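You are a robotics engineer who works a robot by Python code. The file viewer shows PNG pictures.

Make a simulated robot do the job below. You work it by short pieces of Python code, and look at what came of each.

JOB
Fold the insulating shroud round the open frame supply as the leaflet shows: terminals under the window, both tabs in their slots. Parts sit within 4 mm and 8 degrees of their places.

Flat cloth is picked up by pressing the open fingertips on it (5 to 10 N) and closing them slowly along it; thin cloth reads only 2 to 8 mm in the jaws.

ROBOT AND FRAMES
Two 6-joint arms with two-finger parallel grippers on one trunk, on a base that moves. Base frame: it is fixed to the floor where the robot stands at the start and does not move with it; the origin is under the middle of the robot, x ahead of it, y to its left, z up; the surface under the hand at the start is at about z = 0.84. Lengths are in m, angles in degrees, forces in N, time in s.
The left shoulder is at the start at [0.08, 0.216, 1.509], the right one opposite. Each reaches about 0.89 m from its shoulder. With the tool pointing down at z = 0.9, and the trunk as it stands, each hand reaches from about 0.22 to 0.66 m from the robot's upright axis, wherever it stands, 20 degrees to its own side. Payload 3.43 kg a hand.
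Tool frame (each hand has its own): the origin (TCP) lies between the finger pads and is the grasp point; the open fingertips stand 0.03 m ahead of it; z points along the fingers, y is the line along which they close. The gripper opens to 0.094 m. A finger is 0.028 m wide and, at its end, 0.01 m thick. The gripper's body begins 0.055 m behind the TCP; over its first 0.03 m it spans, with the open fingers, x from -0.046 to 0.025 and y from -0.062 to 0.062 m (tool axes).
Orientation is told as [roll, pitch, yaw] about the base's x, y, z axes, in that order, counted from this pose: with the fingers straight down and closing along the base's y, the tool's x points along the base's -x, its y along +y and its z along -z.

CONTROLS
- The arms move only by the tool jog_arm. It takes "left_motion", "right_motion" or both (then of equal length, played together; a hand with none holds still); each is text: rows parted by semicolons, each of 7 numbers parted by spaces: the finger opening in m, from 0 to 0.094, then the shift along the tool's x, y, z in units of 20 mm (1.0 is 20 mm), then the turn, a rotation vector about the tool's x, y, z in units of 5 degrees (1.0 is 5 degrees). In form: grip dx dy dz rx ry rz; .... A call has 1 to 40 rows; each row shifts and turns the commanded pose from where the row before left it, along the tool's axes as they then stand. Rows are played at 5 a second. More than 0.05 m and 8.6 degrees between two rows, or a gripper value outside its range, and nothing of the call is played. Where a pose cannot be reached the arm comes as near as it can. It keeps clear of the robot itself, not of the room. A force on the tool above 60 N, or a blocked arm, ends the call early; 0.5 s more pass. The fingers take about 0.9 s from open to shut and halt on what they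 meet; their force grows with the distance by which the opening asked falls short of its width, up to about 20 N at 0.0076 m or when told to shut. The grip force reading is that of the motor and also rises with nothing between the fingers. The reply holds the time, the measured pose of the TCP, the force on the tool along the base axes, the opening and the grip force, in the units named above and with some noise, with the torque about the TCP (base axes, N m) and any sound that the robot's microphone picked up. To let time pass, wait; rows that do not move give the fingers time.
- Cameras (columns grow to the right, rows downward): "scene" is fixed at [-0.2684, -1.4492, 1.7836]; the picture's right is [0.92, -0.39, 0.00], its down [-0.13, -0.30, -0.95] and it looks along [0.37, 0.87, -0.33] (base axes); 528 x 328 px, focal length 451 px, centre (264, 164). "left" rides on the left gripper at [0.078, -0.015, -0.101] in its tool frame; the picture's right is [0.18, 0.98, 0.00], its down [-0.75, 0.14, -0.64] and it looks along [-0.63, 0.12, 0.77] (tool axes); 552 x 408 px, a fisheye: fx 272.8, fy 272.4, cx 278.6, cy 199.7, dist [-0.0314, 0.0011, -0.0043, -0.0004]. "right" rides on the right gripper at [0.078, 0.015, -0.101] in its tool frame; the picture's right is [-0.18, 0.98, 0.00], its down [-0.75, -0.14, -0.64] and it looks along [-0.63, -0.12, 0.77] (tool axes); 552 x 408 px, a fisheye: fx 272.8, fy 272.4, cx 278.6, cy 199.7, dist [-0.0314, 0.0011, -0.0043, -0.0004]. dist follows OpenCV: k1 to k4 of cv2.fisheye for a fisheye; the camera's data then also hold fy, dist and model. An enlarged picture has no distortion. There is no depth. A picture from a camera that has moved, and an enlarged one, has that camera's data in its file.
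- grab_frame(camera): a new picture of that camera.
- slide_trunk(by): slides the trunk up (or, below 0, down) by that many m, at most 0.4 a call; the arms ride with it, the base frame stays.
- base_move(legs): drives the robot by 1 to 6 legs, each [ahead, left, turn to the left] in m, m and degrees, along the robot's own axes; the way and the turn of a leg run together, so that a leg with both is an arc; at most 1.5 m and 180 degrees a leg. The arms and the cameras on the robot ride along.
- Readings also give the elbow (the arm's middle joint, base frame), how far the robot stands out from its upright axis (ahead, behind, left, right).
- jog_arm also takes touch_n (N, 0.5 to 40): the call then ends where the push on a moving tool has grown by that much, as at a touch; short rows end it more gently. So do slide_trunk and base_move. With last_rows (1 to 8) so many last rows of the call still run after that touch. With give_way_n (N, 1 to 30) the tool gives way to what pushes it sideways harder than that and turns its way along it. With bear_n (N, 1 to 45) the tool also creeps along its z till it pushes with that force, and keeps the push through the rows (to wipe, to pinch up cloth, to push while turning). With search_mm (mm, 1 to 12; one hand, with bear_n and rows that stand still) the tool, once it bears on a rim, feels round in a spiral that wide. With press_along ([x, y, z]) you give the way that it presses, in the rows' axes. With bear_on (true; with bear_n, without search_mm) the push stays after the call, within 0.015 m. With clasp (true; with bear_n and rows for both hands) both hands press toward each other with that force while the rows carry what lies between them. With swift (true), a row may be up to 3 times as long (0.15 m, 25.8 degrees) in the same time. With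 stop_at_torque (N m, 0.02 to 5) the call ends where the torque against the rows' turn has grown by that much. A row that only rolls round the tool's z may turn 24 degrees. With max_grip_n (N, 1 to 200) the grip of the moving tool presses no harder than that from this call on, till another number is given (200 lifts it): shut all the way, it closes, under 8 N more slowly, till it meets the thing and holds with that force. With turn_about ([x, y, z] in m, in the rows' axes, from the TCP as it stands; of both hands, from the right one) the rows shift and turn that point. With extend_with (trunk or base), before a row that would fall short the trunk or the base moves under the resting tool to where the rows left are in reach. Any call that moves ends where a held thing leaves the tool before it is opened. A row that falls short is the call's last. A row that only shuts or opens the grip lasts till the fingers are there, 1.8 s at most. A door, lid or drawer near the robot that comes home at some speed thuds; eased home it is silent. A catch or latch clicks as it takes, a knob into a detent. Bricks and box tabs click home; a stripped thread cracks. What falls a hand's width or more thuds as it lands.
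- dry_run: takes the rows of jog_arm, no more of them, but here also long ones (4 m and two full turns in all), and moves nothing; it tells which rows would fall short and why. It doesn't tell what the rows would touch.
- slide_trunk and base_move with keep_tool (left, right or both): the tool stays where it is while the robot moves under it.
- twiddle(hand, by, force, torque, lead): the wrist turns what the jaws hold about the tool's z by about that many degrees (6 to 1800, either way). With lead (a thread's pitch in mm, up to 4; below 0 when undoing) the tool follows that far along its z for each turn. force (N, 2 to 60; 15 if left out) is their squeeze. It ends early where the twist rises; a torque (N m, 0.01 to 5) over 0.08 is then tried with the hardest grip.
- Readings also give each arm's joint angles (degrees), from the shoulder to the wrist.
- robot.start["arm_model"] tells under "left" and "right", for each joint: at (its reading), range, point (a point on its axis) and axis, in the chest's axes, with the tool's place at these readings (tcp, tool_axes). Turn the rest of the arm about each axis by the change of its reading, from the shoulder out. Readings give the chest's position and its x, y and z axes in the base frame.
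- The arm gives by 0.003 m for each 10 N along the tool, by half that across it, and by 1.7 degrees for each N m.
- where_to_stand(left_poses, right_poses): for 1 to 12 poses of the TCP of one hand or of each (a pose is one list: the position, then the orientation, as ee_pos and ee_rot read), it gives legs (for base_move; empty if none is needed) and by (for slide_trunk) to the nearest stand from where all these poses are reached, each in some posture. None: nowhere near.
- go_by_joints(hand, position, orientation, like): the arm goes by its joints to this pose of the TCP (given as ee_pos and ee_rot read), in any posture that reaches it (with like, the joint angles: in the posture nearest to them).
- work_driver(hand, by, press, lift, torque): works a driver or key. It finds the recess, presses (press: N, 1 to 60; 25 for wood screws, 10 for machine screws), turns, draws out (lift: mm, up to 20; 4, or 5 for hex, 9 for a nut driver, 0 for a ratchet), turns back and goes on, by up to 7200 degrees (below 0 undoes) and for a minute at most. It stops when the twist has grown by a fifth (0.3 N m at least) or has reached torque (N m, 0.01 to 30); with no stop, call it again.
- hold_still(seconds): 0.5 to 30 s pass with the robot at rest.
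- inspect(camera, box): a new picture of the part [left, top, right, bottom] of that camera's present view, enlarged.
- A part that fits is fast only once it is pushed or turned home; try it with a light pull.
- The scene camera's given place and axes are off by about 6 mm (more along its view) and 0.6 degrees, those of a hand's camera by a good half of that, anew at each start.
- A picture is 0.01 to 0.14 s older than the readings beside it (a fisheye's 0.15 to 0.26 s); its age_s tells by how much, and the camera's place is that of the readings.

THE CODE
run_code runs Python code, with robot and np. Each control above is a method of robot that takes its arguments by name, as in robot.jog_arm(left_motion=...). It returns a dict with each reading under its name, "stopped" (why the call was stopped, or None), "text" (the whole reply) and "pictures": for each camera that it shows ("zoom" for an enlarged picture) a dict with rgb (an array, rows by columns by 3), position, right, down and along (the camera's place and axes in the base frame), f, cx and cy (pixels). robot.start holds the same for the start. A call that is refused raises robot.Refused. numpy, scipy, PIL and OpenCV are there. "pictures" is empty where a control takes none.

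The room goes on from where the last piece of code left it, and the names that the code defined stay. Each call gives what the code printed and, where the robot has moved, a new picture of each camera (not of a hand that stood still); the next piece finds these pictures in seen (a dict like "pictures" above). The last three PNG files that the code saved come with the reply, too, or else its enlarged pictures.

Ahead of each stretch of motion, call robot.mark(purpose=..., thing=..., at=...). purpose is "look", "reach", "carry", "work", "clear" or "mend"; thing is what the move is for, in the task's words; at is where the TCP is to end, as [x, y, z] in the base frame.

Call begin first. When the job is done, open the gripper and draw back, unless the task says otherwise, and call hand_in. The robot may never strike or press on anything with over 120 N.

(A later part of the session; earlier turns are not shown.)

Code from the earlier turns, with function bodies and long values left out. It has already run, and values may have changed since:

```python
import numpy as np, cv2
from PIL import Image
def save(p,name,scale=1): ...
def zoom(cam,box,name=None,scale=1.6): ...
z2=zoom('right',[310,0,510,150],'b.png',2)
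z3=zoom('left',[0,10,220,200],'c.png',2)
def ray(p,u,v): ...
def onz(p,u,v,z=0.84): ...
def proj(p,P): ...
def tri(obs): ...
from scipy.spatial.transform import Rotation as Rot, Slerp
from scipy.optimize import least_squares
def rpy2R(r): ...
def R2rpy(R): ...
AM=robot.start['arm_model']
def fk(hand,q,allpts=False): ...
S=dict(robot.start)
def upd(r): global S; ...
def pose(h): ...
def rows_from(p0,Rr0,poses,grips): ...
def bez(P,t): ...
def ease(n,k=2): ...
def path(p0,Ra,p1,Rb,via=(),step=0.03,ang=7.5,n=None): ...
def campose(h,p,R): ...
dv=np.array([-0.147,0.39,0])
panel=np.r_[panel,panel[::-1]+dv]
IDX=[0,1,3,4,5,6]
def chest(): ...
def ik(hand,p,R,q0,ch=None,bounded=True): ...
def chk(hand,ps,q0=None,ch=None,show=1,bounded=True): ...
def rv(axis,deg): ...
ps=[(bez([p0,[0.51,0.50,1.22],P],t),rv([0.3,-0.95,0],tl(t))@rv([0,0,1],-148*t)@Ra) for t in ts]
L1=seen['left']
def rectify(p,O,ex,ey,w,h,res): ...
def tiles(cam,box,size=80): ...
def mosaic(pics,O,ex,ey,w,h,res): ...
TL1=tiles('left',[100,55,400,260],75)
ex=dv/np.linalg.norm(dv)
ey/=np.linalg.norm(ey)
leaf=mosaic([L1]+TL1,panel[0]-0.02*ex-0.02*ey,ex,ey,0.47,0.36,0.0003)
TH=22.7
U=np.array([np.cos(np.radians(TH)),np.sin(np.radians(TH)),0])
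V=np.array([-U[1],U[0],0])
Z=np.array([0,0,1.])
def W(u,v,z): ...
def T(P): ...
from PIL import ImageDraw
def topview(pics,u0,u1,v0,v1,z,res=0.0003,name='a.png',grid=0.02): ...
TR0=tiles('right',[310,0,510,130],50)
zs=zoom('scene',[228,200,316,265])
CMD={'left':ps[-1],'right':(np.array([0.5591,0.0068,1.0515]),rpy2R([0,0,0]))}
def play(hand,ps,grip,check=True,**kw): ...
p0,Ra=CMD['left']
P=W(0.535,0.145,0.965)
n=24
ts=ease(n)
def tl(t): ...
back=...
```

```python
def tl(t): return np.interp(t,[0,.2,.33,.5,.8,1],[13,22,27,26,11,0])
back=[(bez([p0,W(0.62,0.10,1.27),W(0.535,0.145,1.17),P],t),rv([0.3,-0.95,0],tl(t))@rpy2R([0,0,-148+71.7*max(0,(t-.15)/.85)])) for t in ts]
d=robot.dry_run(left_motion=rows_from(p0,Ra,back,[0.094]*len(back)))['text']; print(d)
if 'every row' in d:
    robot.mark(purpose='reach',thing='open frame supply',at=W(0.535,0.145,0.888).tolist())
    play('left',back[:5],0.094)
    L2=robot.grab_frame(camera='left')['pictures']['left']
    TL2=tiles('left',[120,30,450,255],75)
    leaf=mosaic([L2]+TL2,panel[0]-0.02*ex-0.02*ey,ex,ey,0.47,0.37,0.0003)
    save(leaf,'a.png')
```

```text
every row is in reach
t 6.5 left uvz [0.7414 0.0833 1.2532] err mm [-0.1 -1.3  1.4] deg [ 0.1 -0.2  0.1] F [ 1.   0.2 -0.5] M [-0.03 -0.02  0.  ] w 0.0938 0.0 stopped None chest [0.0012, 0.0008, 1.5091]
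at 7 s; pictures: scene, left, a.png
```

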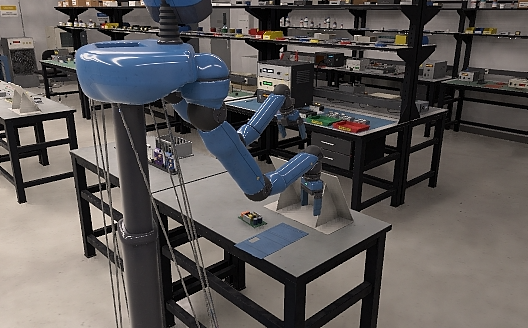

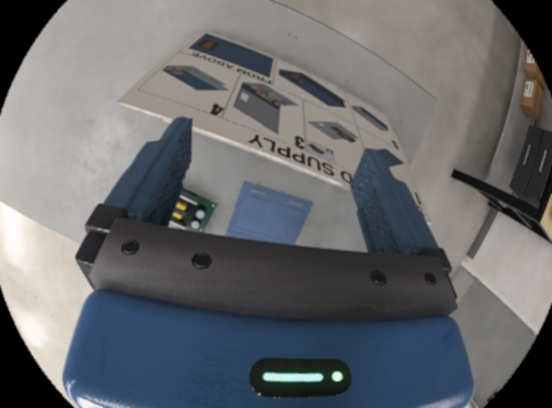

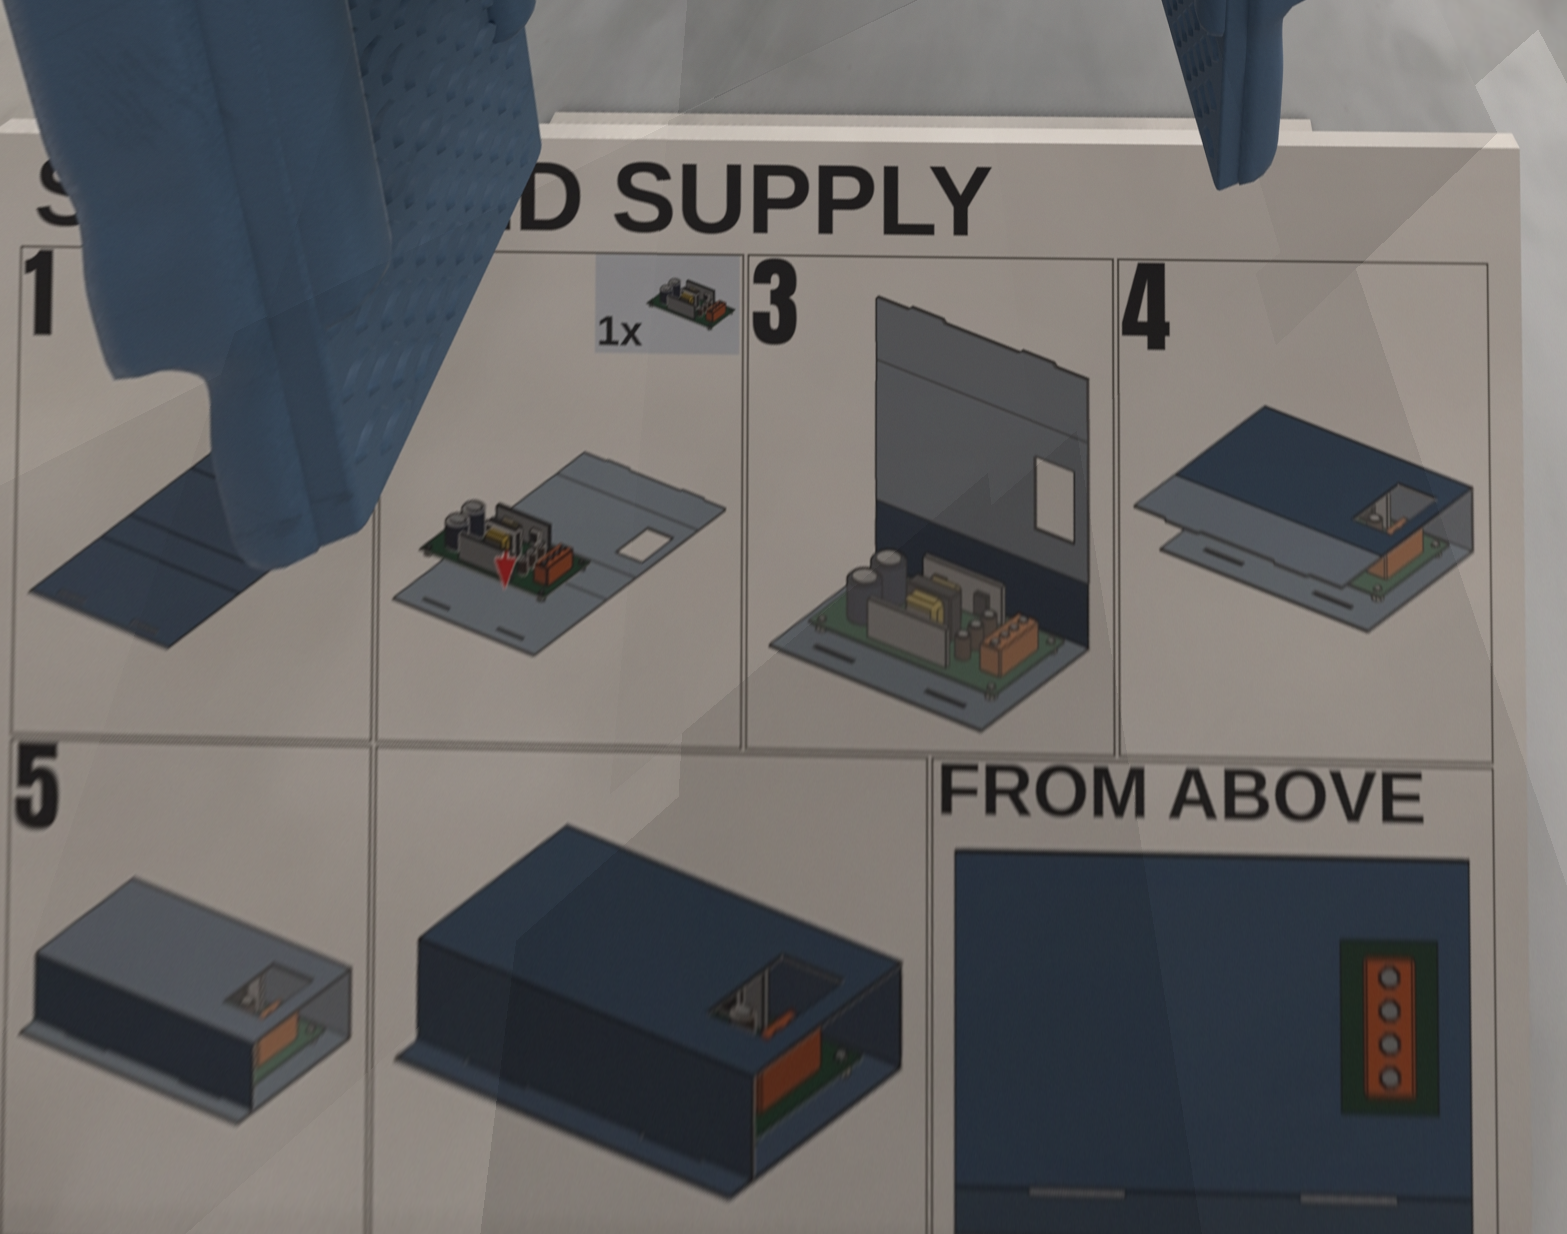

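```python
play('left',back[5:],0.094)
L3=robot.grab_frame(camera='left')['pictures']['left']
TL3=tiles('left',[130,0,450,255],80)
_=topview([L3]+TL3,0.42,0.68,-0.15,0.25,0.845,0.0003,'a.png')
_=topview([L2]+TL2,0.42,0.68,-0.15,0.25,0.845,0.0003,'b.png')
```

```text
t 10.8 left uvz [0.5353 0.144  0.9661] err mm [ 0.7 -0.8  1.1] deg [ 0.3 -0.  -0. ] F [-0.  -0.5 -1.3] M [-0.01 -0.04 -0.03] w 0.0938 0.1 stopped None chest [0.0009, 0.0008, 1.5091]
at 11 s; pictures: scene, left, a.png, b.png
```

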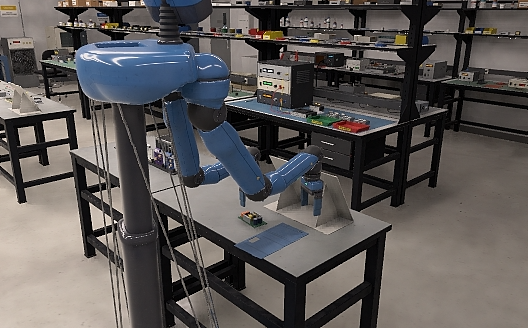

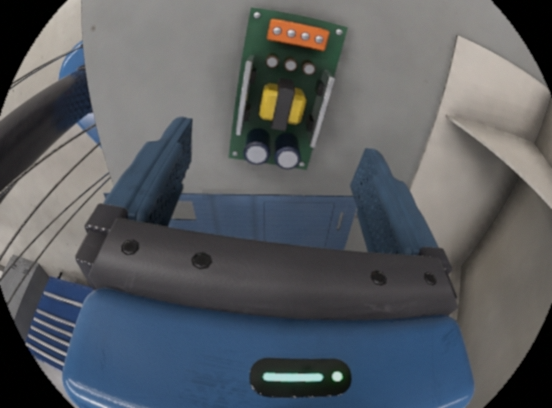

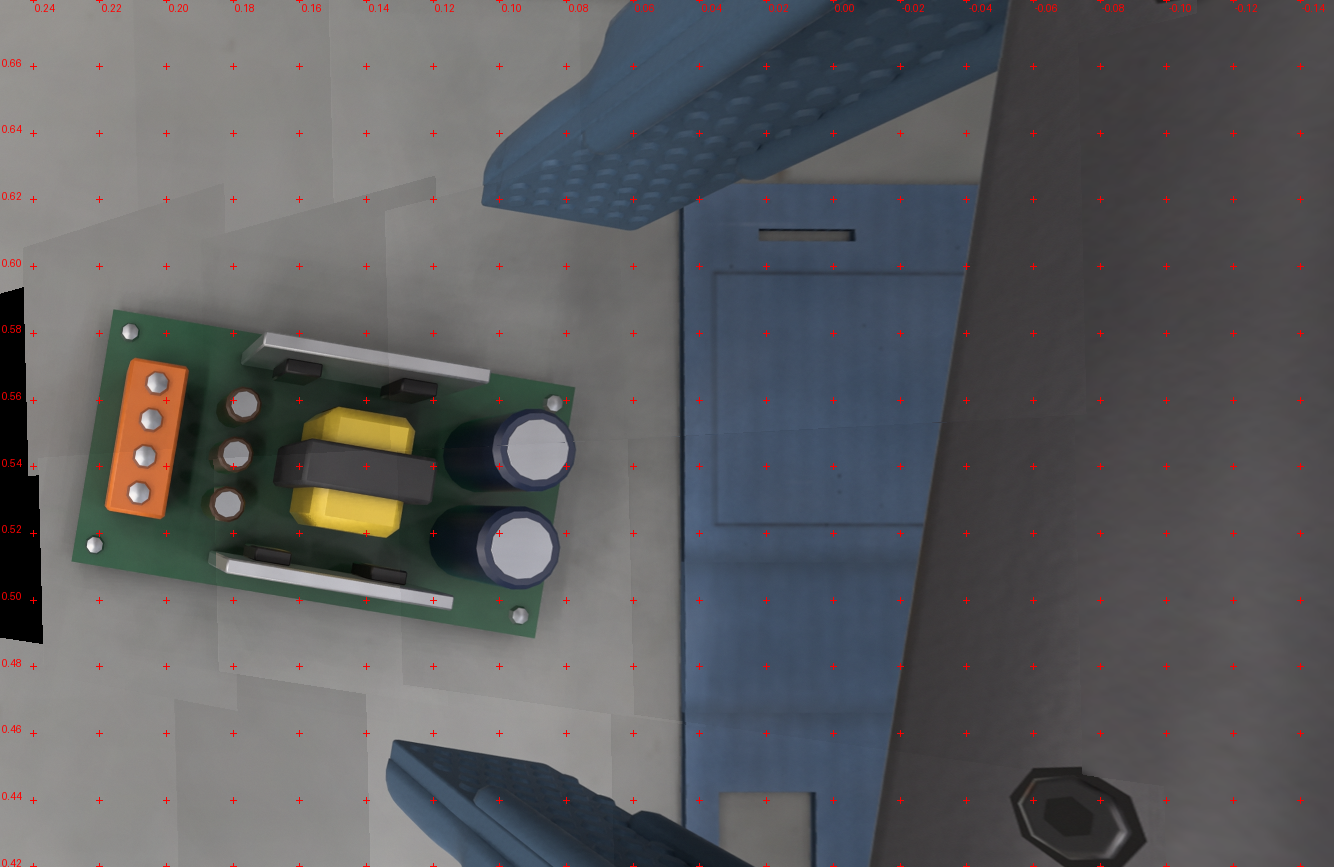

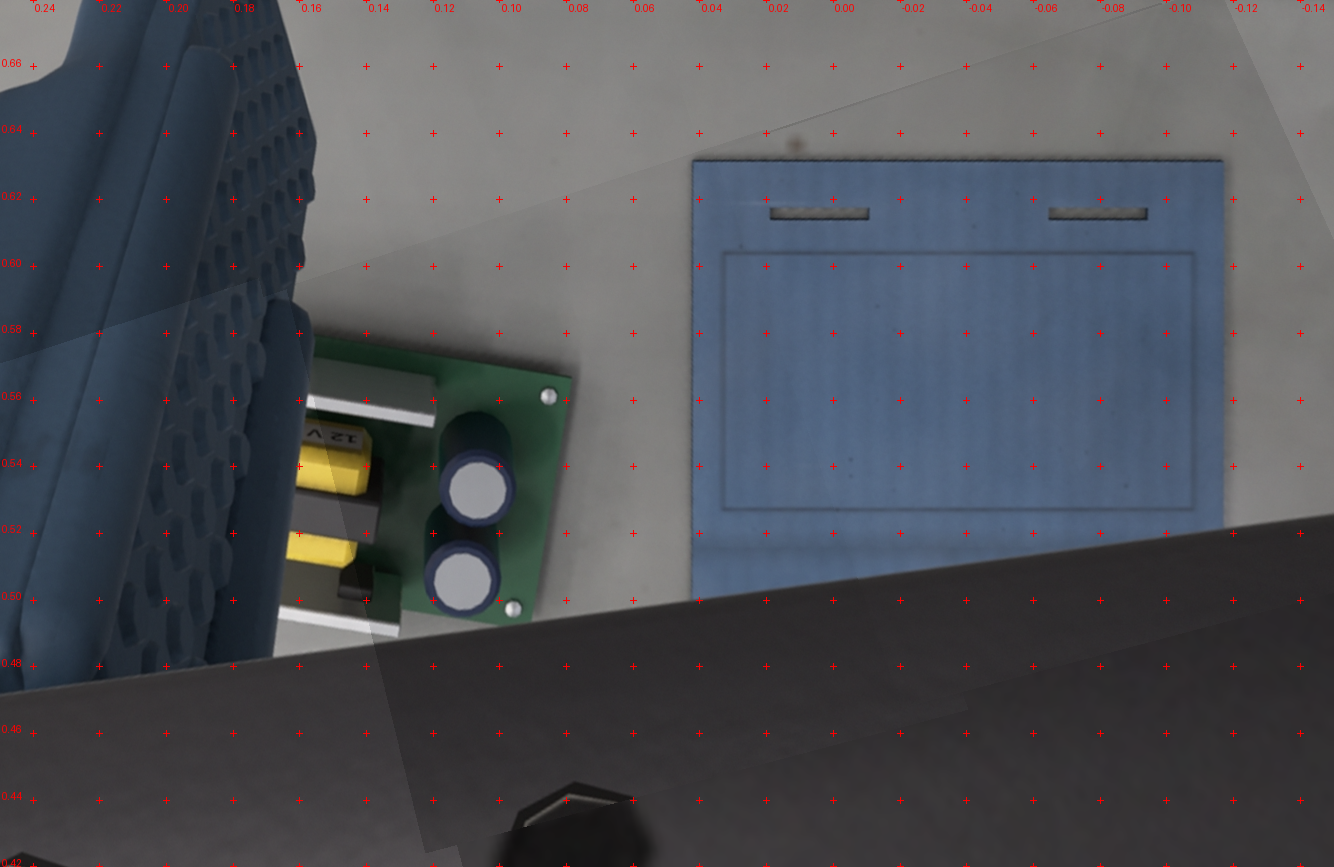

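```python
def camR(p):
    M=np.stack([p['right'],p['down'],p['along']],1); u_,s_,v_=np.linalg.svd(M); return u_@v_
def meancam(pics):
    return np.mean([p['position'] for p in pics],0),Rot.from_matrix([camR(p) for p in pics]).mean().as_matrix()
OBS=[];VIEWS={}
def addview(name,cam,pics,O,ex,ey,res,pts,sig=0.0008):
    c,R=meancam(pics); VIEWS[name]=(cam,c,R)
    for k,(x,y) in pts.items():
        d=R.T@(O+ex*x*res+ey*y*res-c); OBS.append((name,k,d/np.linalg.norm(d),sig))
O1=W(0.70,0.25,0.842);O2=W(0.68,0.25,0.845)
addview('R0','right',TR0,O1,-V,-U,0.0004,dict(sFL=(512.5,187.5),sFR=(917,190),oFL=(535,257),oFR=(894,259),oNL=(534.5,452),oNR=(893,454.5),scf=(388.5,355.5),scn=(360.5,518),pcf=(409,344),pcn=(376.5,536),cf=(261,373),cn=(249,445.5),wFL=(535.5,659.5),wFR=(611.5,660)))
addview('L0','left',[z3],O1,-V,-U,0.0004,dict(sFL=(543,192),sFR=(948,193),oFL=(567,259),oFR=(926,260),oNL=(567,454),oNR=(926,455),scn=(418,521),stn=(94,467),stf=(120.5,305.5),cf=(446,383),cn=(435,455),wFL=(569,659),wFR=(645,659),sNL=(543,962)),0.0013)
addview('L3','left',TL3,O2,-V,-U,0.0003,dict(oFL=(715,273),oNL=(716.5,524.5),scf=(554.5,403.5),scn=(520,615.5),stf=(130,331.5),stn=(94.5,545),pcf=(574.5,387.5),pcn=(535,638),ptf=(113.5,309.5),ptn=(72,561),cf=(538,449),cn=(521.5,548.5),wFL=(719.5,792),wFR=(815,792),hfc=(489.5,370),hnc=(452,609.5),hft=(266,332),hnt=(226,572)),0.001)
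addview('L2','left',TL2,O2,-V,-U,0.0003,dict(sFL=(693,161),sFR=(1223,161),oFL=(723.5,253),oFR=(1194,253),oNL=(723,509),oNR=(1195,509.5),scf=(548.5,396.5),scn=(513.5,609),pcf=(572,377.5),cf=(477.5,490.5),cn=(462,581.5),hfc=(434,417),hnc=(398,637)),0.0006)
addview('S','scene',[zs],O1,-V,-U,0.0004,dict(sFL=(542,218),sFR=(940,219),oFL=(563,285),oFR=(917,285),oNL=(563,475),oNR=(917,475),sNL=(537,974),sNR=(937,974),scf=(413,367),scn=(386,525),stn=(69,471),cf=(257,303),cn=(246,370),hnc=(206,413)),0.0004)
# finger corners in the tool frame
pL,RL=pose('left'); c3,R3=meancam(TL3)
for x,y in [(482,205),(633,231),(394,740),(546,765)]:
    d=RL.T@(O2-V*x*.0003-U*y*.0003-c3); o=RL.T@(c3-pL); print('finger',o+d*(0.03-o[2])/d[2],o)
def bundle(planes,extra=None):
    names=sorted({o[1] for o in OBS}); cams=['left','right','scene']; vs=list(VIEWS)
    X0=[]
    for k in names:
        o=[o for o in OBS if o[1]==k][0]; _,c,R=VIEWS[o[0]]; d=R@o[2]; X0.append(c+d*min(abs((0.85-c[2])/d[2]),0.5 if VIEWS[o[0]][0]!='scene' else 3))
    def un(x): return dict(zip(cams,x[:18].reshape(3,6))),dict(zip(vs,x[18:18+6*len(vs)].reshape(-1,6))),dict(zip(names,x[18+6*len(vs):].reshape(-1,3)))
    def f(x):
        C,E,P=un(x); r=[]
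        for k in cams: r+=list(C[k][:3]/(0.002 if k!='scene' else 0.006))+list(C[k][3:]/np.radians(0.25 if k!='scene' else 0.5))
        cc={}
        for v in vs:
            r+=list(E[v][:3]/0.0002)+list(E[v][3:]/np.radians(0.04)); cam,c,R=VIEWS[v]; e=C[cam]+E[v]
            cc[v]=(c+R@e[:3],R@Rot.from_rotvec(e[3:]).as_matrix())
        for v,k,d,s in OBS:
            q=cc[v][1].T@(P[k]-cc[v][0]); r+=list((q/np.linalg.norm(q)-d)/s)
        for pl in planes:
            zz=np.array([P[k][2] for k in pl]); r+=list((zz-zz.mean())/0.0001)
        if extra: r+=list(extra(C,P))
        return np.array(r)
    s=least_squares(f,np.r_[np.zeros(18+6*len(vs)),np.ravel(X0)],loss='soft_l1',x_scale=0.001)
    sd=np.sqrt(np.diag(np.linalg.pinv(s.jac.T@s.jac)))
    C,E,P=un(s.x); Cs,_,Ps=un(sd); print('cost',s.cost,len(s.fun))
    for k in cams: print(k,(C[k][:3]*1000).round(1),np.degrees(C[k][3:]).round(2),'sd',(Cs[k][:3]*1000).round(1),np.degrees(Cs[k][3:]).round(2))
    for k in names: print(k,T(P[k]),(Ps[k]*1000).round(1))
    return C,P
PL=[['sFL','sFR','oFL','oFR','oNL','oNR','wFL','wFR','sNL','sNR'],['pcf','pcn','ptf','ptn'],['scf','scn','stf','stn'],['hfc','hnc','hft','hnt'],['cf','cn']]
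CC,PT=bundle(PL)
```

```text
finger [0.0171 0.0454 0.03  ] [ 0.0779 -0.0151 -0.0997]
finger [-0.01    0.0451  0.03  ] [ 0.0779 -0.0151 -0.0997]
finger [ 0.0175 -0.0502  0.03  ] [ 0.0779 -0.0151 -0.0997]
finger [-0.0097 -0.0504  0.03  ] [ 0.0779 -0.0151 -0.0997]
cost 20.77288969742107 291
left [0.6 1.7 5.6] [-0.09  0.34  0.15] sd [0.6 2.  2.3] [0.12 0.08 0.1 ]
right [-1.9  2.4 10.7] [-0.16  0.02 -0.11] sd [1.3 1.8 2.9] [0.22 0.18 0.16]
scene [-0.1  1.1 -0.5] [ 0.11  0.23 -0.12] sd [5.1 5.1 4.7] [0.15 0.14 0.16]
cf [0.5454 0.1015 0.8719] [0.6 0.5 3.3]
cn [0.5197 0.1058 0.8719] [0.6 0.5 3.3]
hfc [0.566  0.1138 0.8716] [0.7 0.4 3.4]
hft [0.5759 0.172  0.8716] [0.7 0.4 3.4]
hnc [0.5038 0.1238 0.8716] [0.6 0.5 3.4]
hnt [0.5134 0.1824 0.8716] [0.5 0.4 3.4]
oFL [0.6017 0.0267 0.8388] [0.8 0.5 3.4]
oFR [ 0.6015 -0.1152  0.8388] [1.  0.8 3.4]
oNL [0.5247 0.0268 0.8388] [0.7 0.6 3.4]
oNR [ 0.5242 -0.1151  0.8388] [0.9 0.8 3.4]
pcf [0.5658 0.0728 0.8431] [0.7 0.5 3.4]
pcn [0.491  0.085  0.8432] [0.6 0.6 3.4]
ptf [0.5889 0.2108 0.8432] [0.6 0.4 3.4]
ptn [0.5137 0.2231 0.8432] [0.5 0.4 3.4]
sFL [0.6293 0.0358 0.8388] [0.8 0.5 3.4]
sFR [ 0.6289 -0.1242  0.8388] [1.1 0.8 3.4]
sNL [0.3229 0.0365 0.8388] [0.7 1.3 3.4]
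sNR [ 0.323  -0.1235  0.8388] [1.3 1.9 3.4]
scf [0.5608 0.0797 0.8444] [0.7 0.5 3.4]
scn [0.4978 0.0902 0.8445] [0.6 0.5 3.4]
stf [0.582  0.206  0.8444] [0.6 0.4 3.4]
stn [0.5186 0.2164 0.8445] [0.5 0.4 3.4]
wFL [0.4431 0.026  0.8388] [0.7 0.7 3.4]
wFR [ 0.4429 -0.0038  0.8387] [0.7 0.8 3.4]
at 11 s; pictures: none, as the robot has not moved
```

```python
ZS=0.8385  # sheet mid-plane
H1=np.array([0.513,ZS]); LA,LT,LB=0.046,0.100,0.044
def tdir(phi): a=np.radians(phi); return -np.cos(a)*U+np.sin(a)*Z
def ndir(phi): a=np.radians(phi); return np.sin(a)*U+np.cos(a)*Z   # inner face normal
def h3(a1,a2): return W(H1[0],0,H1[1])+LA*tdir(a1)+LT*tdir(a1+a2)
def gpose(a1,a2,a3,s,v,zt,zv,xs):
    # fingertip middle at s along wall B (from crease 3) and at v; fingers point zt*t+zv*V; xs picks camera side
    ph=a1+a2+a3; t=tdir(ph); z=zt*t+zv*V; z/=np.linalg.norm(z)
    y=xs*ndir(ph); x=np.cross(y,z)
    return h3(a1,a2)+s*t+v*V-0.03*z,np.stack([x,y,z],1)
def allik(hand,p,R,ch):
    sols=[];rng=np.random.default_rng(0);rg=np.array(AM[hand]['range'],float)
    for i in range(14):
        q,e=ik(hand,p,R,rng.uniform(rg[:,0],rg[:,1]),ch)
        if e<0.5 and not any(np.abs(q-s).max()<2 for s in sols): sols.append(q)
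    return sols
cp,cR=chest()
for dz in (-0.1,):
  for beta in (25,35,45):
    for xs in (1,-1):
        ch=(cp+dz*Z,cR); b=np.radians(beta)
        ps_=[gpose(min(a,90),max(0,a-90),0,0.04,-0.11,-np.cos(b),np.sin(b),xs) for a in (90,70,50,30,15,0)]
        print('beta',beta,'xs',xs,'x tool',T(ps_[-1][1][:,0]).round(2))
        q0=np.array(S['right_joint angles']); q0[6]=100 if ps_[0][1][:,0]@V>0 else -80
        for (q,e),(p,R) in zip(chk('right',ps_,q0,ch,show=0),ps_):
            pts=fk('right',q,True)[2]; print('  ',q[IDX].round(),round(e,1),'elbow',T(pts[3]+ch[0]).round(2),'wrist',T(pts[5]+ch[0]).round(2))
pR,RR=pose('right')
FR=[zoom('right',[150,130,220,200]),zoom('right',[345,100,415,170])]
im=mosaic(FR,pR+RR@np.array([0.03,-0.07,0.03]),RR[:,1],-RR[:,0],0.14,0.06,0.0001); save(im,'a.png')
zoom('scene',[285,135,345,225],'b.png',2)
```

```text
beta 25 xs 1 x tool [-0.42  0.91  0.  ]
   [ -25.   32.   86.   28. -114.  104.] 0.0 elbow [ 0.22 -0.22  1.12] wrist [ 0.51 -0.21  1.24]
   [ -26.   11.  114.   25. -103.   99.] 0.0 elbow [ 0.1  -0.22  1.06] wrist [ 0.38 -0.21  1.21]
   [-27. -12. 126.  23. -74.  87.] 0.0 elbow [-0.05 -0.23  1.05] wrist [ 0.26 -0.21  1.14]
   [-29. -29. 119.  36. -34.  63.] 0.0 elbow [-0.15 -0.25  1.07] wrist [ 0.17 -0.21  1.04]
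   [-31. -30. 102. 104. -17. -13.] 0.0 elbow [-0.16 -0.25  1.08] wrist [ 0.13 -0.21  0.94]
   [-32. -23.  75. 155. -40. -71.] 0.0 elbow [-0.11 -0.25  1.06] wrist [ 0.11 -0.21  0.84]
beta 25 xs -1 x tool [ 0.42 -0.91  0.  ]
   [ -25.   32.   86.   28. -114.  -76.] 0.0 elbow [ 0.22 -0.22  1.12] wrist [ 0.51 -0.21  1.24]
   [ -26.   11.  114.   25. -103.  -81.] 0.0 elbow [ 0.1  -0.22  1.06] wrist [ 0.38 -0.21  1.21]
   [-27. -12. 126.  23. -74. -93.] 0.0 elbow [-0.05 -0.23  1.05] wrist [ 0.26 -0.21  1.14]
   [ -29.  -29.  119.   36.  -34. -117.] 0.0 elbow [-0.15 -0.25  1.07] wrist [ 0.17 -0.21  1.04]
   [ -32.  -31.  105.   84.  -16. -172.] 10.6 elbow [-0.16 -0.25  1.08] wrist [ 0.13 -0.21  0.96]
   [ -42.  -29.   98.   81.   -1. -172.] 66.3 elbow [-0.14 -0.28  1.07] wrist [ 0.13 -0.18  0.93]
beta 35 xs 1 x tool [-0.57  0.82  0.  ]
   [ -21.   31.   84.   38. -111.  104.] 0.0 elbow [ 0.21 -0.24  1.12] wrist [ 0.51 -0.24  1.22]
   [ -20.   10.  111.   36. -101.   95.] 0.0 elbow [ 0.09 -0.23  1.06] wrist [ 0.38 -0.24  1.19]
   [-20. -11. 122.  38. -77.  77.] 0.0 elbow [-0.04 -0.23  1.05] wrist [ 0.27 -0.24  1.13]
   [-18. -26. 115.  57. -48.  41.] 0.0 elbow [-0.13 -0.22  1.07] wrist [ 0.19 -0.24  1.03]
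   [-17. -27.  99.  92. -40.  -5.] 0.0 elbow [-0.14 -0.22  1.07] wrist [ 0.15 -0.24  0.94]
   [-17. -20.  74. 124. -53. -48.] 0.0 elbow [-0.1  -0.22  1.06] wrist [ 0.13 -0.24  0.84]
beta 35 xs -1 x tool [ 0.57 -0.82  0.  ]
   [ -21.   31.   84.   38. -111.  -76.] 0.0 elbow [ 0.21 -0.24  1.12] wrist [ 0.51 -0.24  1.22]
   [ -20.   10.  111.   36. -101.  -85.] 0.0 elbow [ 0.09 -0.23  1.06] wrist [ 0.38 -0.24  1.19]
   [ -20.  -11.  122.   38.  -77. -103.] 0.0 elbow [-0.04 -0.23  1.05] wrist [ 0.27 -0.24  1.13]
   [ -18.  -26.  115.   57.  -48. -139.] 0.0 elbow [-0.13 -0.22  1.07] wrist [ 0.19 -0.24  1.03]
   [ -18.  -28.  103.   81.  -39. -172.] 15.2 elbow [-0.14 -0.22  1.07] wrist [ 0.15 -0.24  0.96]
   [ -27.  -27.   99.   78.  -26. -172.] 72.4 elbow [-0.14 -0.24  1.07] wrist [ 0.15 -0.22  0.93]
beta 45 xs 1 x tool [-0.71  0.71  0.  ]
   [ -18.   30.   81.   48. -108.  101.] 0.0 elbow [ 0.2  -0.25  1.11] wrist [ 0.51 -0.28  1.19]
   [-16.  11. 106.  48. -99.  91.] 0.0 elbow [ 0.09 -0.24  1.06] wrist [ 0.39 -0.28  1.17]
   [-14.  -8. 116.  51. -81.  68.] 0.0 elbow [-0.02 -0.23  1.05] wrist [ 0.29 -0.28  1.11]
   [-11. -21. 110.  67. -63.  32.] 0.0 elbow [-0.1  -0.21  1.06] wrist [ 0.21 -0.28  1.01]
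   [ -8. -22.  95.  88. -59.  -3.] 0.0 elbow [-0.11 -0.2   1.06] wrist [ 0.17 -0.28  0.93]
   [ -7. -16.  71. 108. -66. -39.] 0.0 elbow [-0.07 -0.21  1.05] wrist [ 0.16 -0.28  0.84]
beta 45 xs -1 x tool [ 0.71 -0.71  0.  ]
   [ -18.   30.   81.   48. -108.  -79.] 0.0 elbow [ 0.2  -0.25  1.11] wrist [ 0.51 -0.28  1.19]
   [-16.  11. 106.  48. -99. -89.] 0.0 elbow [ 0.09 -0.24  1.06] wrist [ 0.39 -0.28  1.17]
   [ -14.   -8.  116.   51.  -81. -112.] 0.0 elbow [-0.02 -0.23  1.05] wrist [ 0.29 -0.28  1.11]
   [ -11.  -21.  110.   67.  -63. -148.] 0.0 elbow [-0.1  -0.21  1.06] wrist [ 0.21 -0.28  1.01]
   [ -10.  -23.  100.   80.  -57. -172.] 18.8 elbow [-0.11 -0.2   1.06] wrist [ 0.18 -0.27  0.95]
   [ -15.  -23.   97.   76.  -48. -172.] 77.5 elbow [-0.12 -0.22  1.06] wrist [ 0.18 -0.25  0.94]
at 11 s; pictures: a.png, b.png
```

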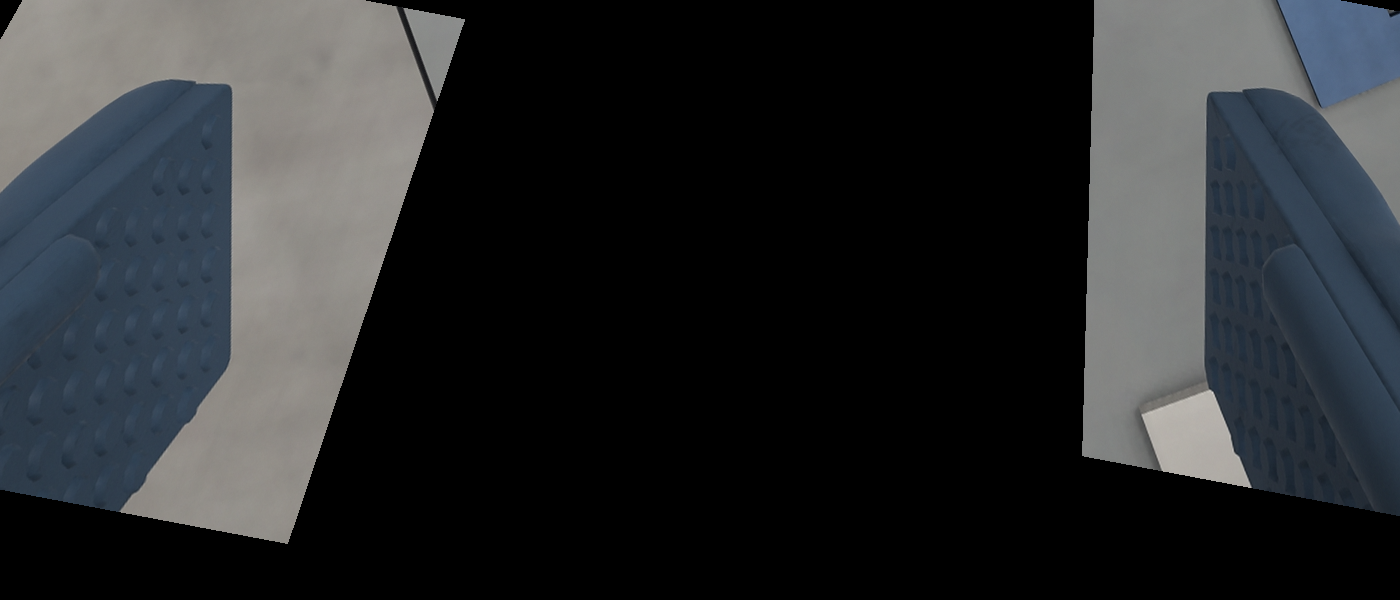

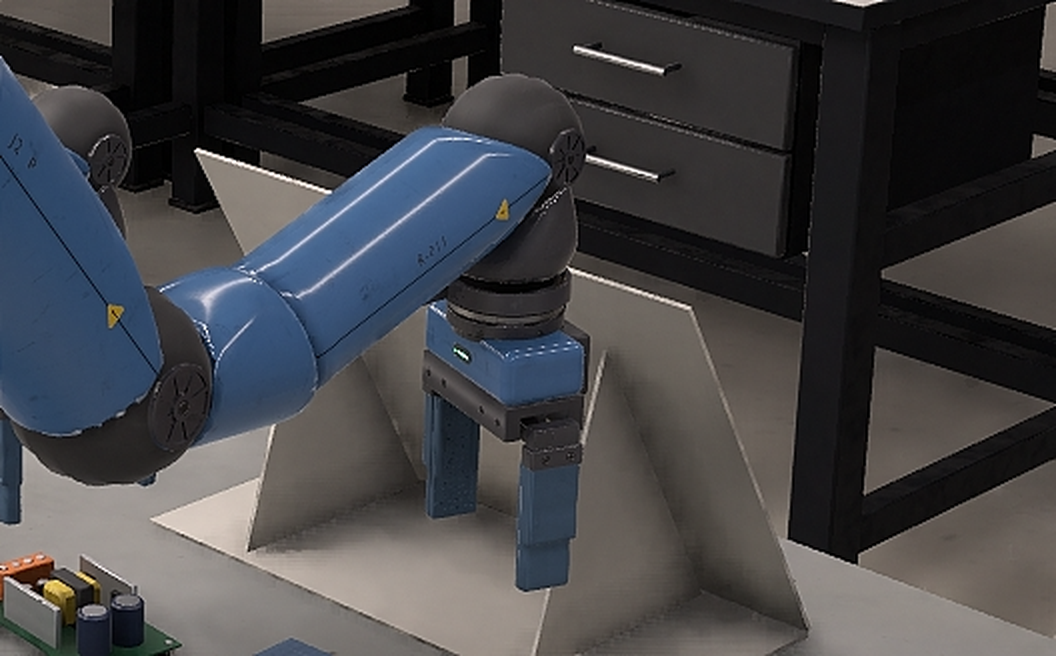

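```python
NOM={}
for h in ('left','right'):
    sg=1 if h=='left' else -1
    c,R=meancam(TL3 if h=='left' else TR0); p_,R_=pose(h)
    NOM[h]=(np.array([0.078,-0.015*sg,-0.1005]),R_.T@R)
    print(h,R_.T@(c-p_))
FING={'left':[((0.0171,0.0454),(1,1)),((-0.010,0.0451),(-1,1)),((0.0175,-0.0502),(1,-1)),((-0.0097,-0.0504),(-1,-1))],
      'right':[((0.0215,-0.0469),(1,-1)),((-0.0065,-0.0469),(-1,-1)),((0.0208,0.0507),(1,1)),((-0.0075,0.0505),(-1,1))]}
FO={'left':RL.T@(c3-pL),'right':RR.T@(meancam(FR)[0]-pR)}
def fing(C,P):
    r=[]
    for h in FING:
        o,R=NOM[h]; e=C[h]; o2=o+R@e[:3]; Q=R@Rot.from_rotvec(e[3:]).as_matrix()@R.T
        for (x,y),(sx,sy) in FING[h]:
            d=Q@(np.array([x,y,0.03])-FO[h]); q=o2+d*(0.03-o2[2])/d[2]
            r+=[(q[0]-sx*0.0135)/0.001,(q[1]-sy*0.0469)/0.0005]
    return r
CC,PT=bundle(PL,fing); print(np.round(fing(CC,PT),1))
b=np.radians(22)
seq=[(90,0,0),(90,15,0),(90,30,5),(90,45,18),(90,57,33),(90,70,55),(90,80,75),(90,90,90)]
for dz in (-0.1,-0.15,-0.2):
    ch=(cp+dz*Z,cR)
    ps_=[gpose(*a,0.024,0.022,np.sin(b),-np.cos(b),1) for a in seq[::-1]]
    print(dz,'x tool',T(ps_[0][1][:,0]).round(2))
    for q0 in allik('left',*ps_[0],ch):
        print(' posture')
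        for (q,e),a in zip(chk('left',ps_,q0,ch,show=0),seq[::-1]):
            pts=fk('left',q,True)[2]; print('  ',a,q[IDX].round(),round(e,1),'elbow',T(pts[3]+ch[0]).round(2),'wrist',T(pts[5]+ch[0]).round(3))
```

```text
left [ 0.0779 -0.0151 -0.0997]
right [ 0.0776  0.0161 -0.0998]
cost 24.758211301057813 307
left [0.7 2.  5.6] [-0.06  0.33  0.06] sd [0.3 0.5 0.6] [0.11 0.07 0.09]
right [ 0.7  4.  10.7] [-0.04 -0.04 -0.4 ] sd [0.5 0.6 0.8] [0.16 0.14 0.11]
scene [0.3 0.4 2.4] [ 0.11  0.2  -0.21] sd [5.1 4.9 4.3] [0.14 0.14 0.15]
cf [0.5456 0.1017 0.8727] [0.4 0.4 0.9]
cn [0.5199 0.106  0.8727] [0.4 0.4 0.9]
hfc [0.5661 0.1141 0.8725] [0.4 0.4 1. ]
hft [0.5758 0.1721 0.8724] [0.4 0.4 1. ]
hnc [0.5041 0.1239 0.8724] [0.4 0.5 1. ]
hnt [0.5136 0.1824 0.8724] [0.4 0.4 1. ]
oFL [0.6019 0.0272 0.8398] [0.5 0.4 0.9]
oFR [ 0.6021 -0.1143  0.8398] [0.6 0.5 0.9]
oNL [0.5251 0.0272 0.8398] [0.5 0.4 0.9]
oNR [ 0.525  -0.1143  0.8398] [0.6 0.5 0.9]
pcf [0.566  0.0731 0.844 ] [0.5 0.4 0.9]
pcn [0.4913 0.0852 0.8441] [0.4 0.5 0.9]
ptf [0.5887 0.2108 0.844 ] [0.4 0.4 0.9]
ptn [0.5138 0.2229 0.844 ] [0.4 0.4 0.9]
sFL [0.6294 0.0363 0.8398] [0.5 0.4 0.9]
sFR [ 0.6294 -0.1232  0.8398] [0.7 0.5 0.9]
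sNL [0.3235 0.0365 0.8398] [0.7 1.1 0.9]
sNR [ 0.3237 -0.1232  0.8398] [1.2 1.9 0.9]
scf [0.561  0.08   0.8453] [0.4 0.4 0.9]
scn [0.4981 0.0904 0.8453] [0.4 0.4 0.9]
stf [0.5819 0.206  0.8453] [0.4 0.4 0.9]
stn [0.5187 0.2163 0.8453] [0.4 0.4 0.9]
wFL [0.4436 0.0264 0.8398] [0.5 0.5 0.9]
wFR [ 0.4436 -0.0033  0.8397] [0.5 0.5 0.9]
[-0.2  0.4  0.1  0.   0.1 -0.1  0.4 -0.3  0.3 -0.5  0.3 -0.2  0.3 -0.2
  0.1 -0.3]
-0.1 x tool [-0.   -0.37  0.93]
 posture
   (90, 90, 90) [  32.   23.   48. -114.   91. -111.] 0.0 elbow [0.33 0.2  1.09] wrist [0.613 0.24  0.949]
   (90, 80, 75) [  32.   15.   61. -109.   85. -129.] 0.0 elbow [0.29 0.19 1.07] wrist [0.585 0.24  0.96 ]
   (90, 70, 55) [  33.   10.   68. -101.   80. -157.] 0.0 elbow [0.26 0.19 1.06] wrist [0.555 0.24  0.956]
   (90, 57, 33) [  33.    3.   82.  -99.   75. -172.] 45.3 elbow [0.22 0.18 1.05] wrist [0.525 0.232 0.99 ]
   (90, 45, 18) [  31.   -2.   97. -104.   72. -172.] 105.6 elbow [0.18 0.17 1.05] wrist [0.5   0.218 1.041]
   (90, 30, 5) [  26.   -8.  113. -115.   64. -172.] 169.6 elbow [0.14 0.17 1.05] wrist [0.459 0.185 1.091]
   (90, 15, 0) [  -9.  -21.   95. -164.  -36. -157.] 187.2 elbow [0.08 0.22 1.06] wrist [0.328 0.062 0.937]
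   (90, 0, 0) [ -14.  -24.   96. -164.  -43. -169.] 195.7 elbow [0.07 0.24 1.06] wrist [0.298 0.065 0.927]
 posture
   (90, 90, 90) [ 32.  23.  48.  66. -91.  69.] 0.0 elbow [0.33 0.2  1.09] wrist [0.613 0.24  0.949]
   (90, 80, 75) [ 32.  15.  61.  71. -85.  51.] 0.0 elbow [0.29 0.19 1.07] wrist [0.585 0.24  0.96 ]
   (90, 70, 55) [ 33.  10.  67.  79. -80.  23.] 0.0 elbow [0.26 0.19 1.06] wrist [0.555 0.24  0.956]
   (90, 57, 33) [ 33.   7.  68.  93. -79. -15.] 0.0 elbow [0.24 0.18 1.05] wrist [0.533 0.24  0.939]
   (90, 45, 18) [ 34.   7.  66. 102. -85. -44.] 0.0 elbow [0.24 0.18 1.05] wrist [0.527 0.24  0.926]
   (90, 30, 5) [ 34.   8.  63. 108. -94. -71.] 0.0 elbow [0.24 0.18 1.06] wrist [0.526 0.24  0.919]
   (90, 15, 0) [  34.    7.   65.  109. -101.  -89.] 0.0 elbow [0.24 0.18 1.05] wrist [0.523 0.24  0.919]
   (90, 0, 0) [  34.    5.   67.  108. -107. -103.] 0.0 elbow [0.23 0.18 1.05] wrist [0.513 0.24  0.921]
-0.15 x tool [-0.   -0.37  0.93]
 posture
   (90, 90, 90) [  32.   19.   64. -113.   95. -101.] 0.0 elbow [0.31 0.19 1.03] wrist [0.613 0.24  0.949]
   (90, 80, 75) [  32.   13.   74. -110.   89. -120.] 0.0 elbow [0.27 0.19 1.01] wrist [0.585 0.24  0.96 ]
   (90, 70, 55) [  33.    8.   80. -102.   82. -148.] 0.0 elbow [0.24 0.18 1.01] wrist [0.555 0.24  0.956]
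   (90, 57, 33) [  33.    3.   87.  -96.   78. -172.] 26.1 elbow [0.22 0.18 1.  ] wrist [0.528 0.237 0.968]
   (90, 45, 18) [  32.   -1.  101. -100.   76. -172.] 87.3 elbow [0.19 0.17 1.  ] wrist [0.505 0.227 1.02 ]
   (90, 30, 5) [  30.   -5.  115. -107.   74. -172.] 152.1 elbow [0.17 0.17 1.  ] wrist [0.473 0.211 1.072]
   (90, 15, 0) [  -8.  -23.  107. -164.  -26. -158.] 184.3 elbow [0.06 0.22 1.01] wrist [0.332 0.066 0.939]
   (90, 0, 0) [ -12.  -27.  107. -164.  -33. -170.] 193.2 elbow [0.05 0.24 1.02] wrist [0.302 0.068 0.93 ]
 posture
   (90, 90, 90) [ 32.  19.  64.  67. -95.  79.] 0.0 elbow [0.31 0.19 1.03] wrist [0.613 0.24  0.949]
   (90, 80, 75) [ 32.  13.  74.  70. -89.  60.] 0.0 elbow [0.27 0.19 1.01] wrist [0.585 0.24  0.96 ]
   (90, 70, 55) [ 33.   8.  80.  78. -82.  32.] 0.0 elbow [0.24 0.18 1.01] wrist [0.555 0.24  0.956]
   (90, 57, 33) [ 33.   5.  80.  91. -79.  -5.] 0.0 elbow [0.23 0.18 1.  ] wrist [0.533 0.24  0.939]
   (90, 45, 18) [ 34.   4.  79. 101. -83. -34.] 0.0 elbow [0.22 0.18 1.  ] wrist [0.527 0.24  0.926]
   (90, 30, 5) [ 34.   5.  77. 108. -91. -61.] 0.0 elbow [0.22 0.18 1.  ] wrist [0.526 0.24  0.919]
   (90, 15, 0) [ 34.   4.  78. 110. -98. -80.] 0.0 elbow [0.22 0.18 1.  ] wrist [0.522 0.24  0.919]
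   (90, 0, 0) [  34.    2.   80.  111. -103.  -93.] 0.0 elbow [0.21 0.18 1.  ] wrist [0.513 0.24  0.921]
-0.2 x tool [-0.   -0.37  0.93]
 posture
   (90, 90, 90) [  32.   17.   75. -112.   99.  -91.] 0.0 elbow [0.3  0.19 0.97] wrist [0.613 0.24  0.949]
   (90, 80, 75) [  32.   12.   84. -110.   92. -111.] 0.0 elbow [0.27 0.19 0.96] wrist [0.584 0.24  0.96 ]
   (90, 70, 55) [  33.    7.   89. -103.   84. -139.] 0.0 elbow [0.24 0.18 0.95] wrist [0.555 0.24  0.956]
   (90, 57, 33) [  33.    4.   92.  -93.   79. -172.] 6.9 elbow [0.22 0.18 0.95] wrist [0.532 0.239 0.947]
   (90, 45, 18) [  33.    1.  105.  -97.   78. -172.] 68.5 elbow [0.2  0.18 0.95] wrist [0.509 0.233 0.999]
   (90, 30, 5) [  33.   -2.  118. -102.   79. -172.] 133.3 elbow [0.18 0.17 0.95] wrist [0.481 0.224 1.053]
   (90, 15, 0) [  32.   -3.  127. -105.   82. -172.] 180.1 elbow [0.18 0.17 0.95] wrist [0.456 0.218 1.093]
   (90, 0, 0) [  33.   -3.  134. -104.   88. -172.] 216.6 elbow [0.18 0.17 0.95] wrist [0.438 0.22  1.126]
 posture
   (90, 90, 90) [ 32.  17.  75.  68. -99.  89.] 0.0 elbow [0.3  0.19 0.97] wrist [0.613 0.24  0.949]
   (90, 80, 75) [ 32.  12.  84.  70. -92.  69.] 0.0 elbow [0.27 0.19 0.96] wrist [0.585 0.24  0.96 ]
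   (90, 70, 55) [ 33.   7.  89.  77. -84.  41.] 0.0 elbow [0.24 0.18 0.95] wrist [0.555 0.24  0.956]
   (90, 57, 33) [ 33.   4.  91.  89. -79.   5.] 0.0 elbow [0.22 0.18 0.95] wrist [0.533 0.24  0.939]
   (90, 45, 18) [ 34.   3.  89. 100. -81. -24.] 0.0 elbow [0.21 0.18 0.95] wrist [0.527 0.24  0.926]
   (90, 30, 5) [ 34.   3.  88. 108. -88. -53.] 0.0 elbow [0.21 0.18 0.95] wrist [0.526 0.24  0.919]
   (90, 15, 0) [ 34.   3.  89. 111. -94. -71.] 0.0 elbow [0.21 0.18 0.95] wrist [0.522 0.24  0.919]
   (90, 0, 0) [  34.    1.   91.  113. -100.  -84.] 0.0 elbow [0.2  0.18 0.95] wrist [0.513 0.24  0.921]
at 11 s; pictures: none, as the robot has not moved
```

```python
print(np.std([p['position'] for p in TL3],0), L3['position'], seen['left']['position'] if 'left' in seen else None)
def fix(p,cam):
    e=CC[cam]; R=camR(p); q=dict(p); q['position']=p['position']+R@e[:3]; R=R@Rot.from_rotvec(e[3:]).as_matrix()
    q['right'],q['down'],q['along']=R.T; return q
def shots(cam,box,size=80): return [fix(p,cam) for p in tiles(cam,box,size)]
# commanded pose: mean of the offsets seen so far
CMD['left']=(CMD['left'][0]+np.array([0.0005,-0.0009,0.0006]),CMD['left'][1])
Pg=W(0.5399,0.1482,0.8815); Rg=rpy2R([0,0,-76.7])
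robot.mark(purpose='reach',thing='open frame supply',at=Pg.tolist())
ps=path(*CMD['left'],Pg,Rg,via=[Pg+0.045*Z],step=0.02)
gs=list(np.linspace(0.09,0.078,len(ps)))
play('left',ps+[ps[-1]],gs+[0.0],max_grip_n=16)
zoom('left',[150,20,420,255],'a.png',1.8)
```

```text
[0. 0. 0.] [0.4051 0.411  1.0662] [0.4051 0.411  1.0662]
t 15.5 left uvz [0.5431 0.1472 0.8853] err mm [3.3 0.3 3.8] deg [-0.  -0.3  0.2] F [ 2.8 -0.3  7.2] M [-0.03 -0.1  -0.02] w 0.0478 15.0 stopped None chest [0.0006, -0.0009, 1.5082]
at 16 s; pictures: scene, left, a.png
```

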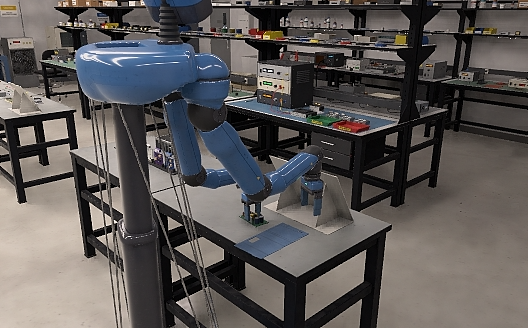

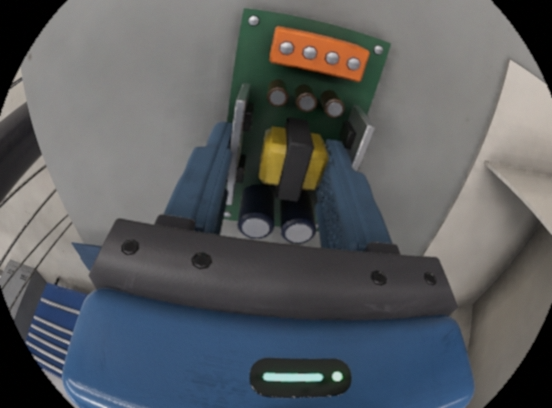

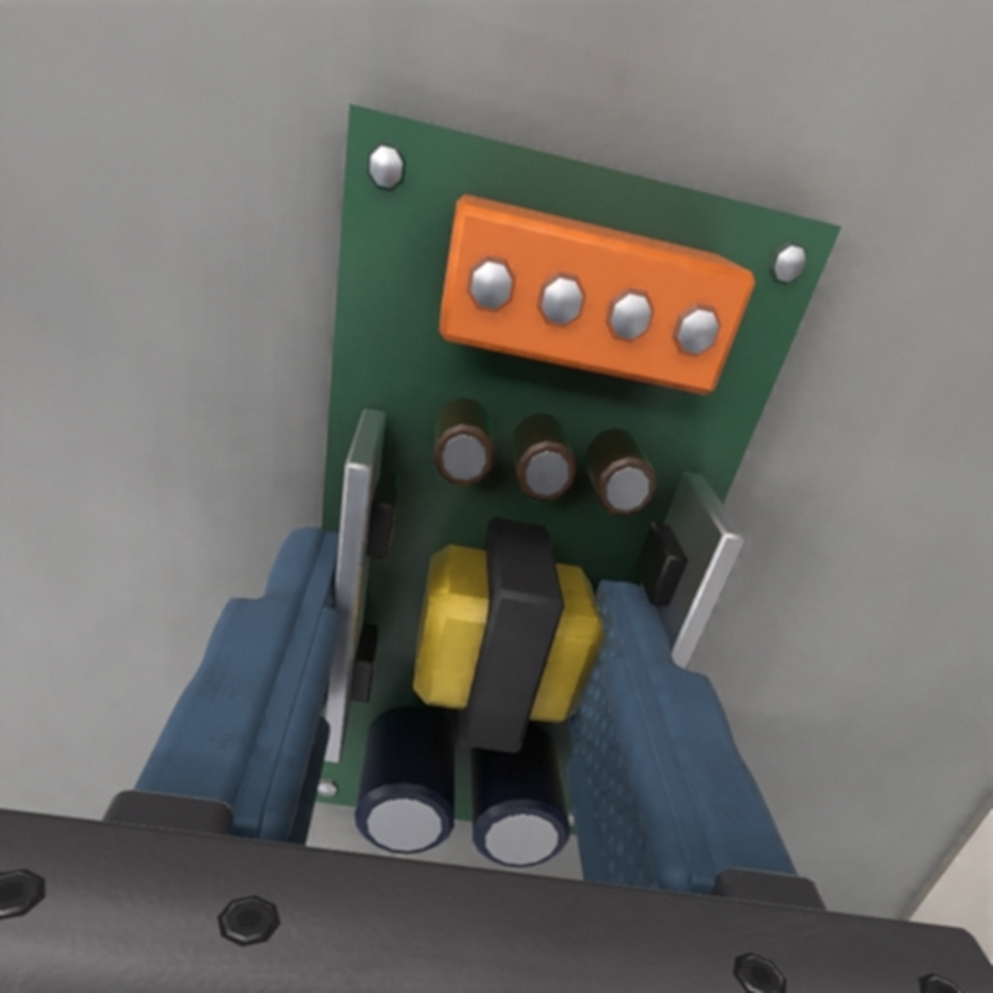

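```python
print(S['text']); print(len(ps),np.round(gs,4)); print([T(p).round(4).tolist() for p,R in ps])
g=robot.grab_frame(camera='left'); print(g['text'],g['pictures']['left']['position'])
TL4=shots('left',[200,0,420,255],75)
_=topview(TL4,0.47,0.62,0.05,0.25,0.8445,0.0002,'a.png',0.01)
zoom('scene',[232,195,272,232],'b.png',2)
zoom('left',[290,85,390,190],'c.png',1.6)
```

```text
t: 15.5
left_ee_pos: [0.4442, 0.3454, 0.8853]
left_ee_rot: [0.3, -0.1, -76.5]
left_wrist_force: [2.7, 0.8, 7.2]
left_moment: [0.01, -0.1, -0.02]
left_gripper_width: 0.0478
left_grip_force: 15.0
left_joint angles: [20.0, 5.4, 0.0, 80.2, 0.2, -85.3, -96.5]
left_elbow: [0.1476, 0.2407, 1.1498]
right_ee_pos: [0.559, 0.0062, 1.0518]
right_ee_rot: [0.0, -0.1, 0.0]
right_wrist_force: [0.1, -0.5, 0.5]
right_moment: [0.0, 0.0, -0.03]
right_gripper_width: 0.094
right_grip_force: 0.1
right_joint angles: [-24.9, 29.8, 0.0, 74.7, 0.0, -104.5, 24.9]
right_elbow: [0.2715, -0.126, 1.2124]
left joints allow a turn about the tool's z of: [70.0, -260.0]
trunk travel left (down, up): [-0.84, 0.0]
robot x, y, heading: [-0.003, 0.0012, 0.2]
stands out: [0.61, 0.332, 0.446, 0.309]
chest position: [0.0006, -0.0009, 1.5082]
chest axes: [[1.0, 0.0001, -0.0001], [-0.0001, 1.0, 0.0005], [0.0001, -0.0005, 1.0]]
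7 [0.09  0.088 0.086 0.084 0.082 0.08  0.078]
[[0.5357, 0.1445, 0.9604], [0.5368, 0.1455, 0.9497], [0.5382, 0.1467, 0.9334], [0.5391, 0.1475, 0.9166], [0.5397, 0.148, 0.8993], [0.5399, 0.1482, 0.8875], [0.5399, 0.1482, 0.8815]]
taken [0.4086 0.4189 0.9857]
at 16 s; pictures: a.png, b.png, c.png
```

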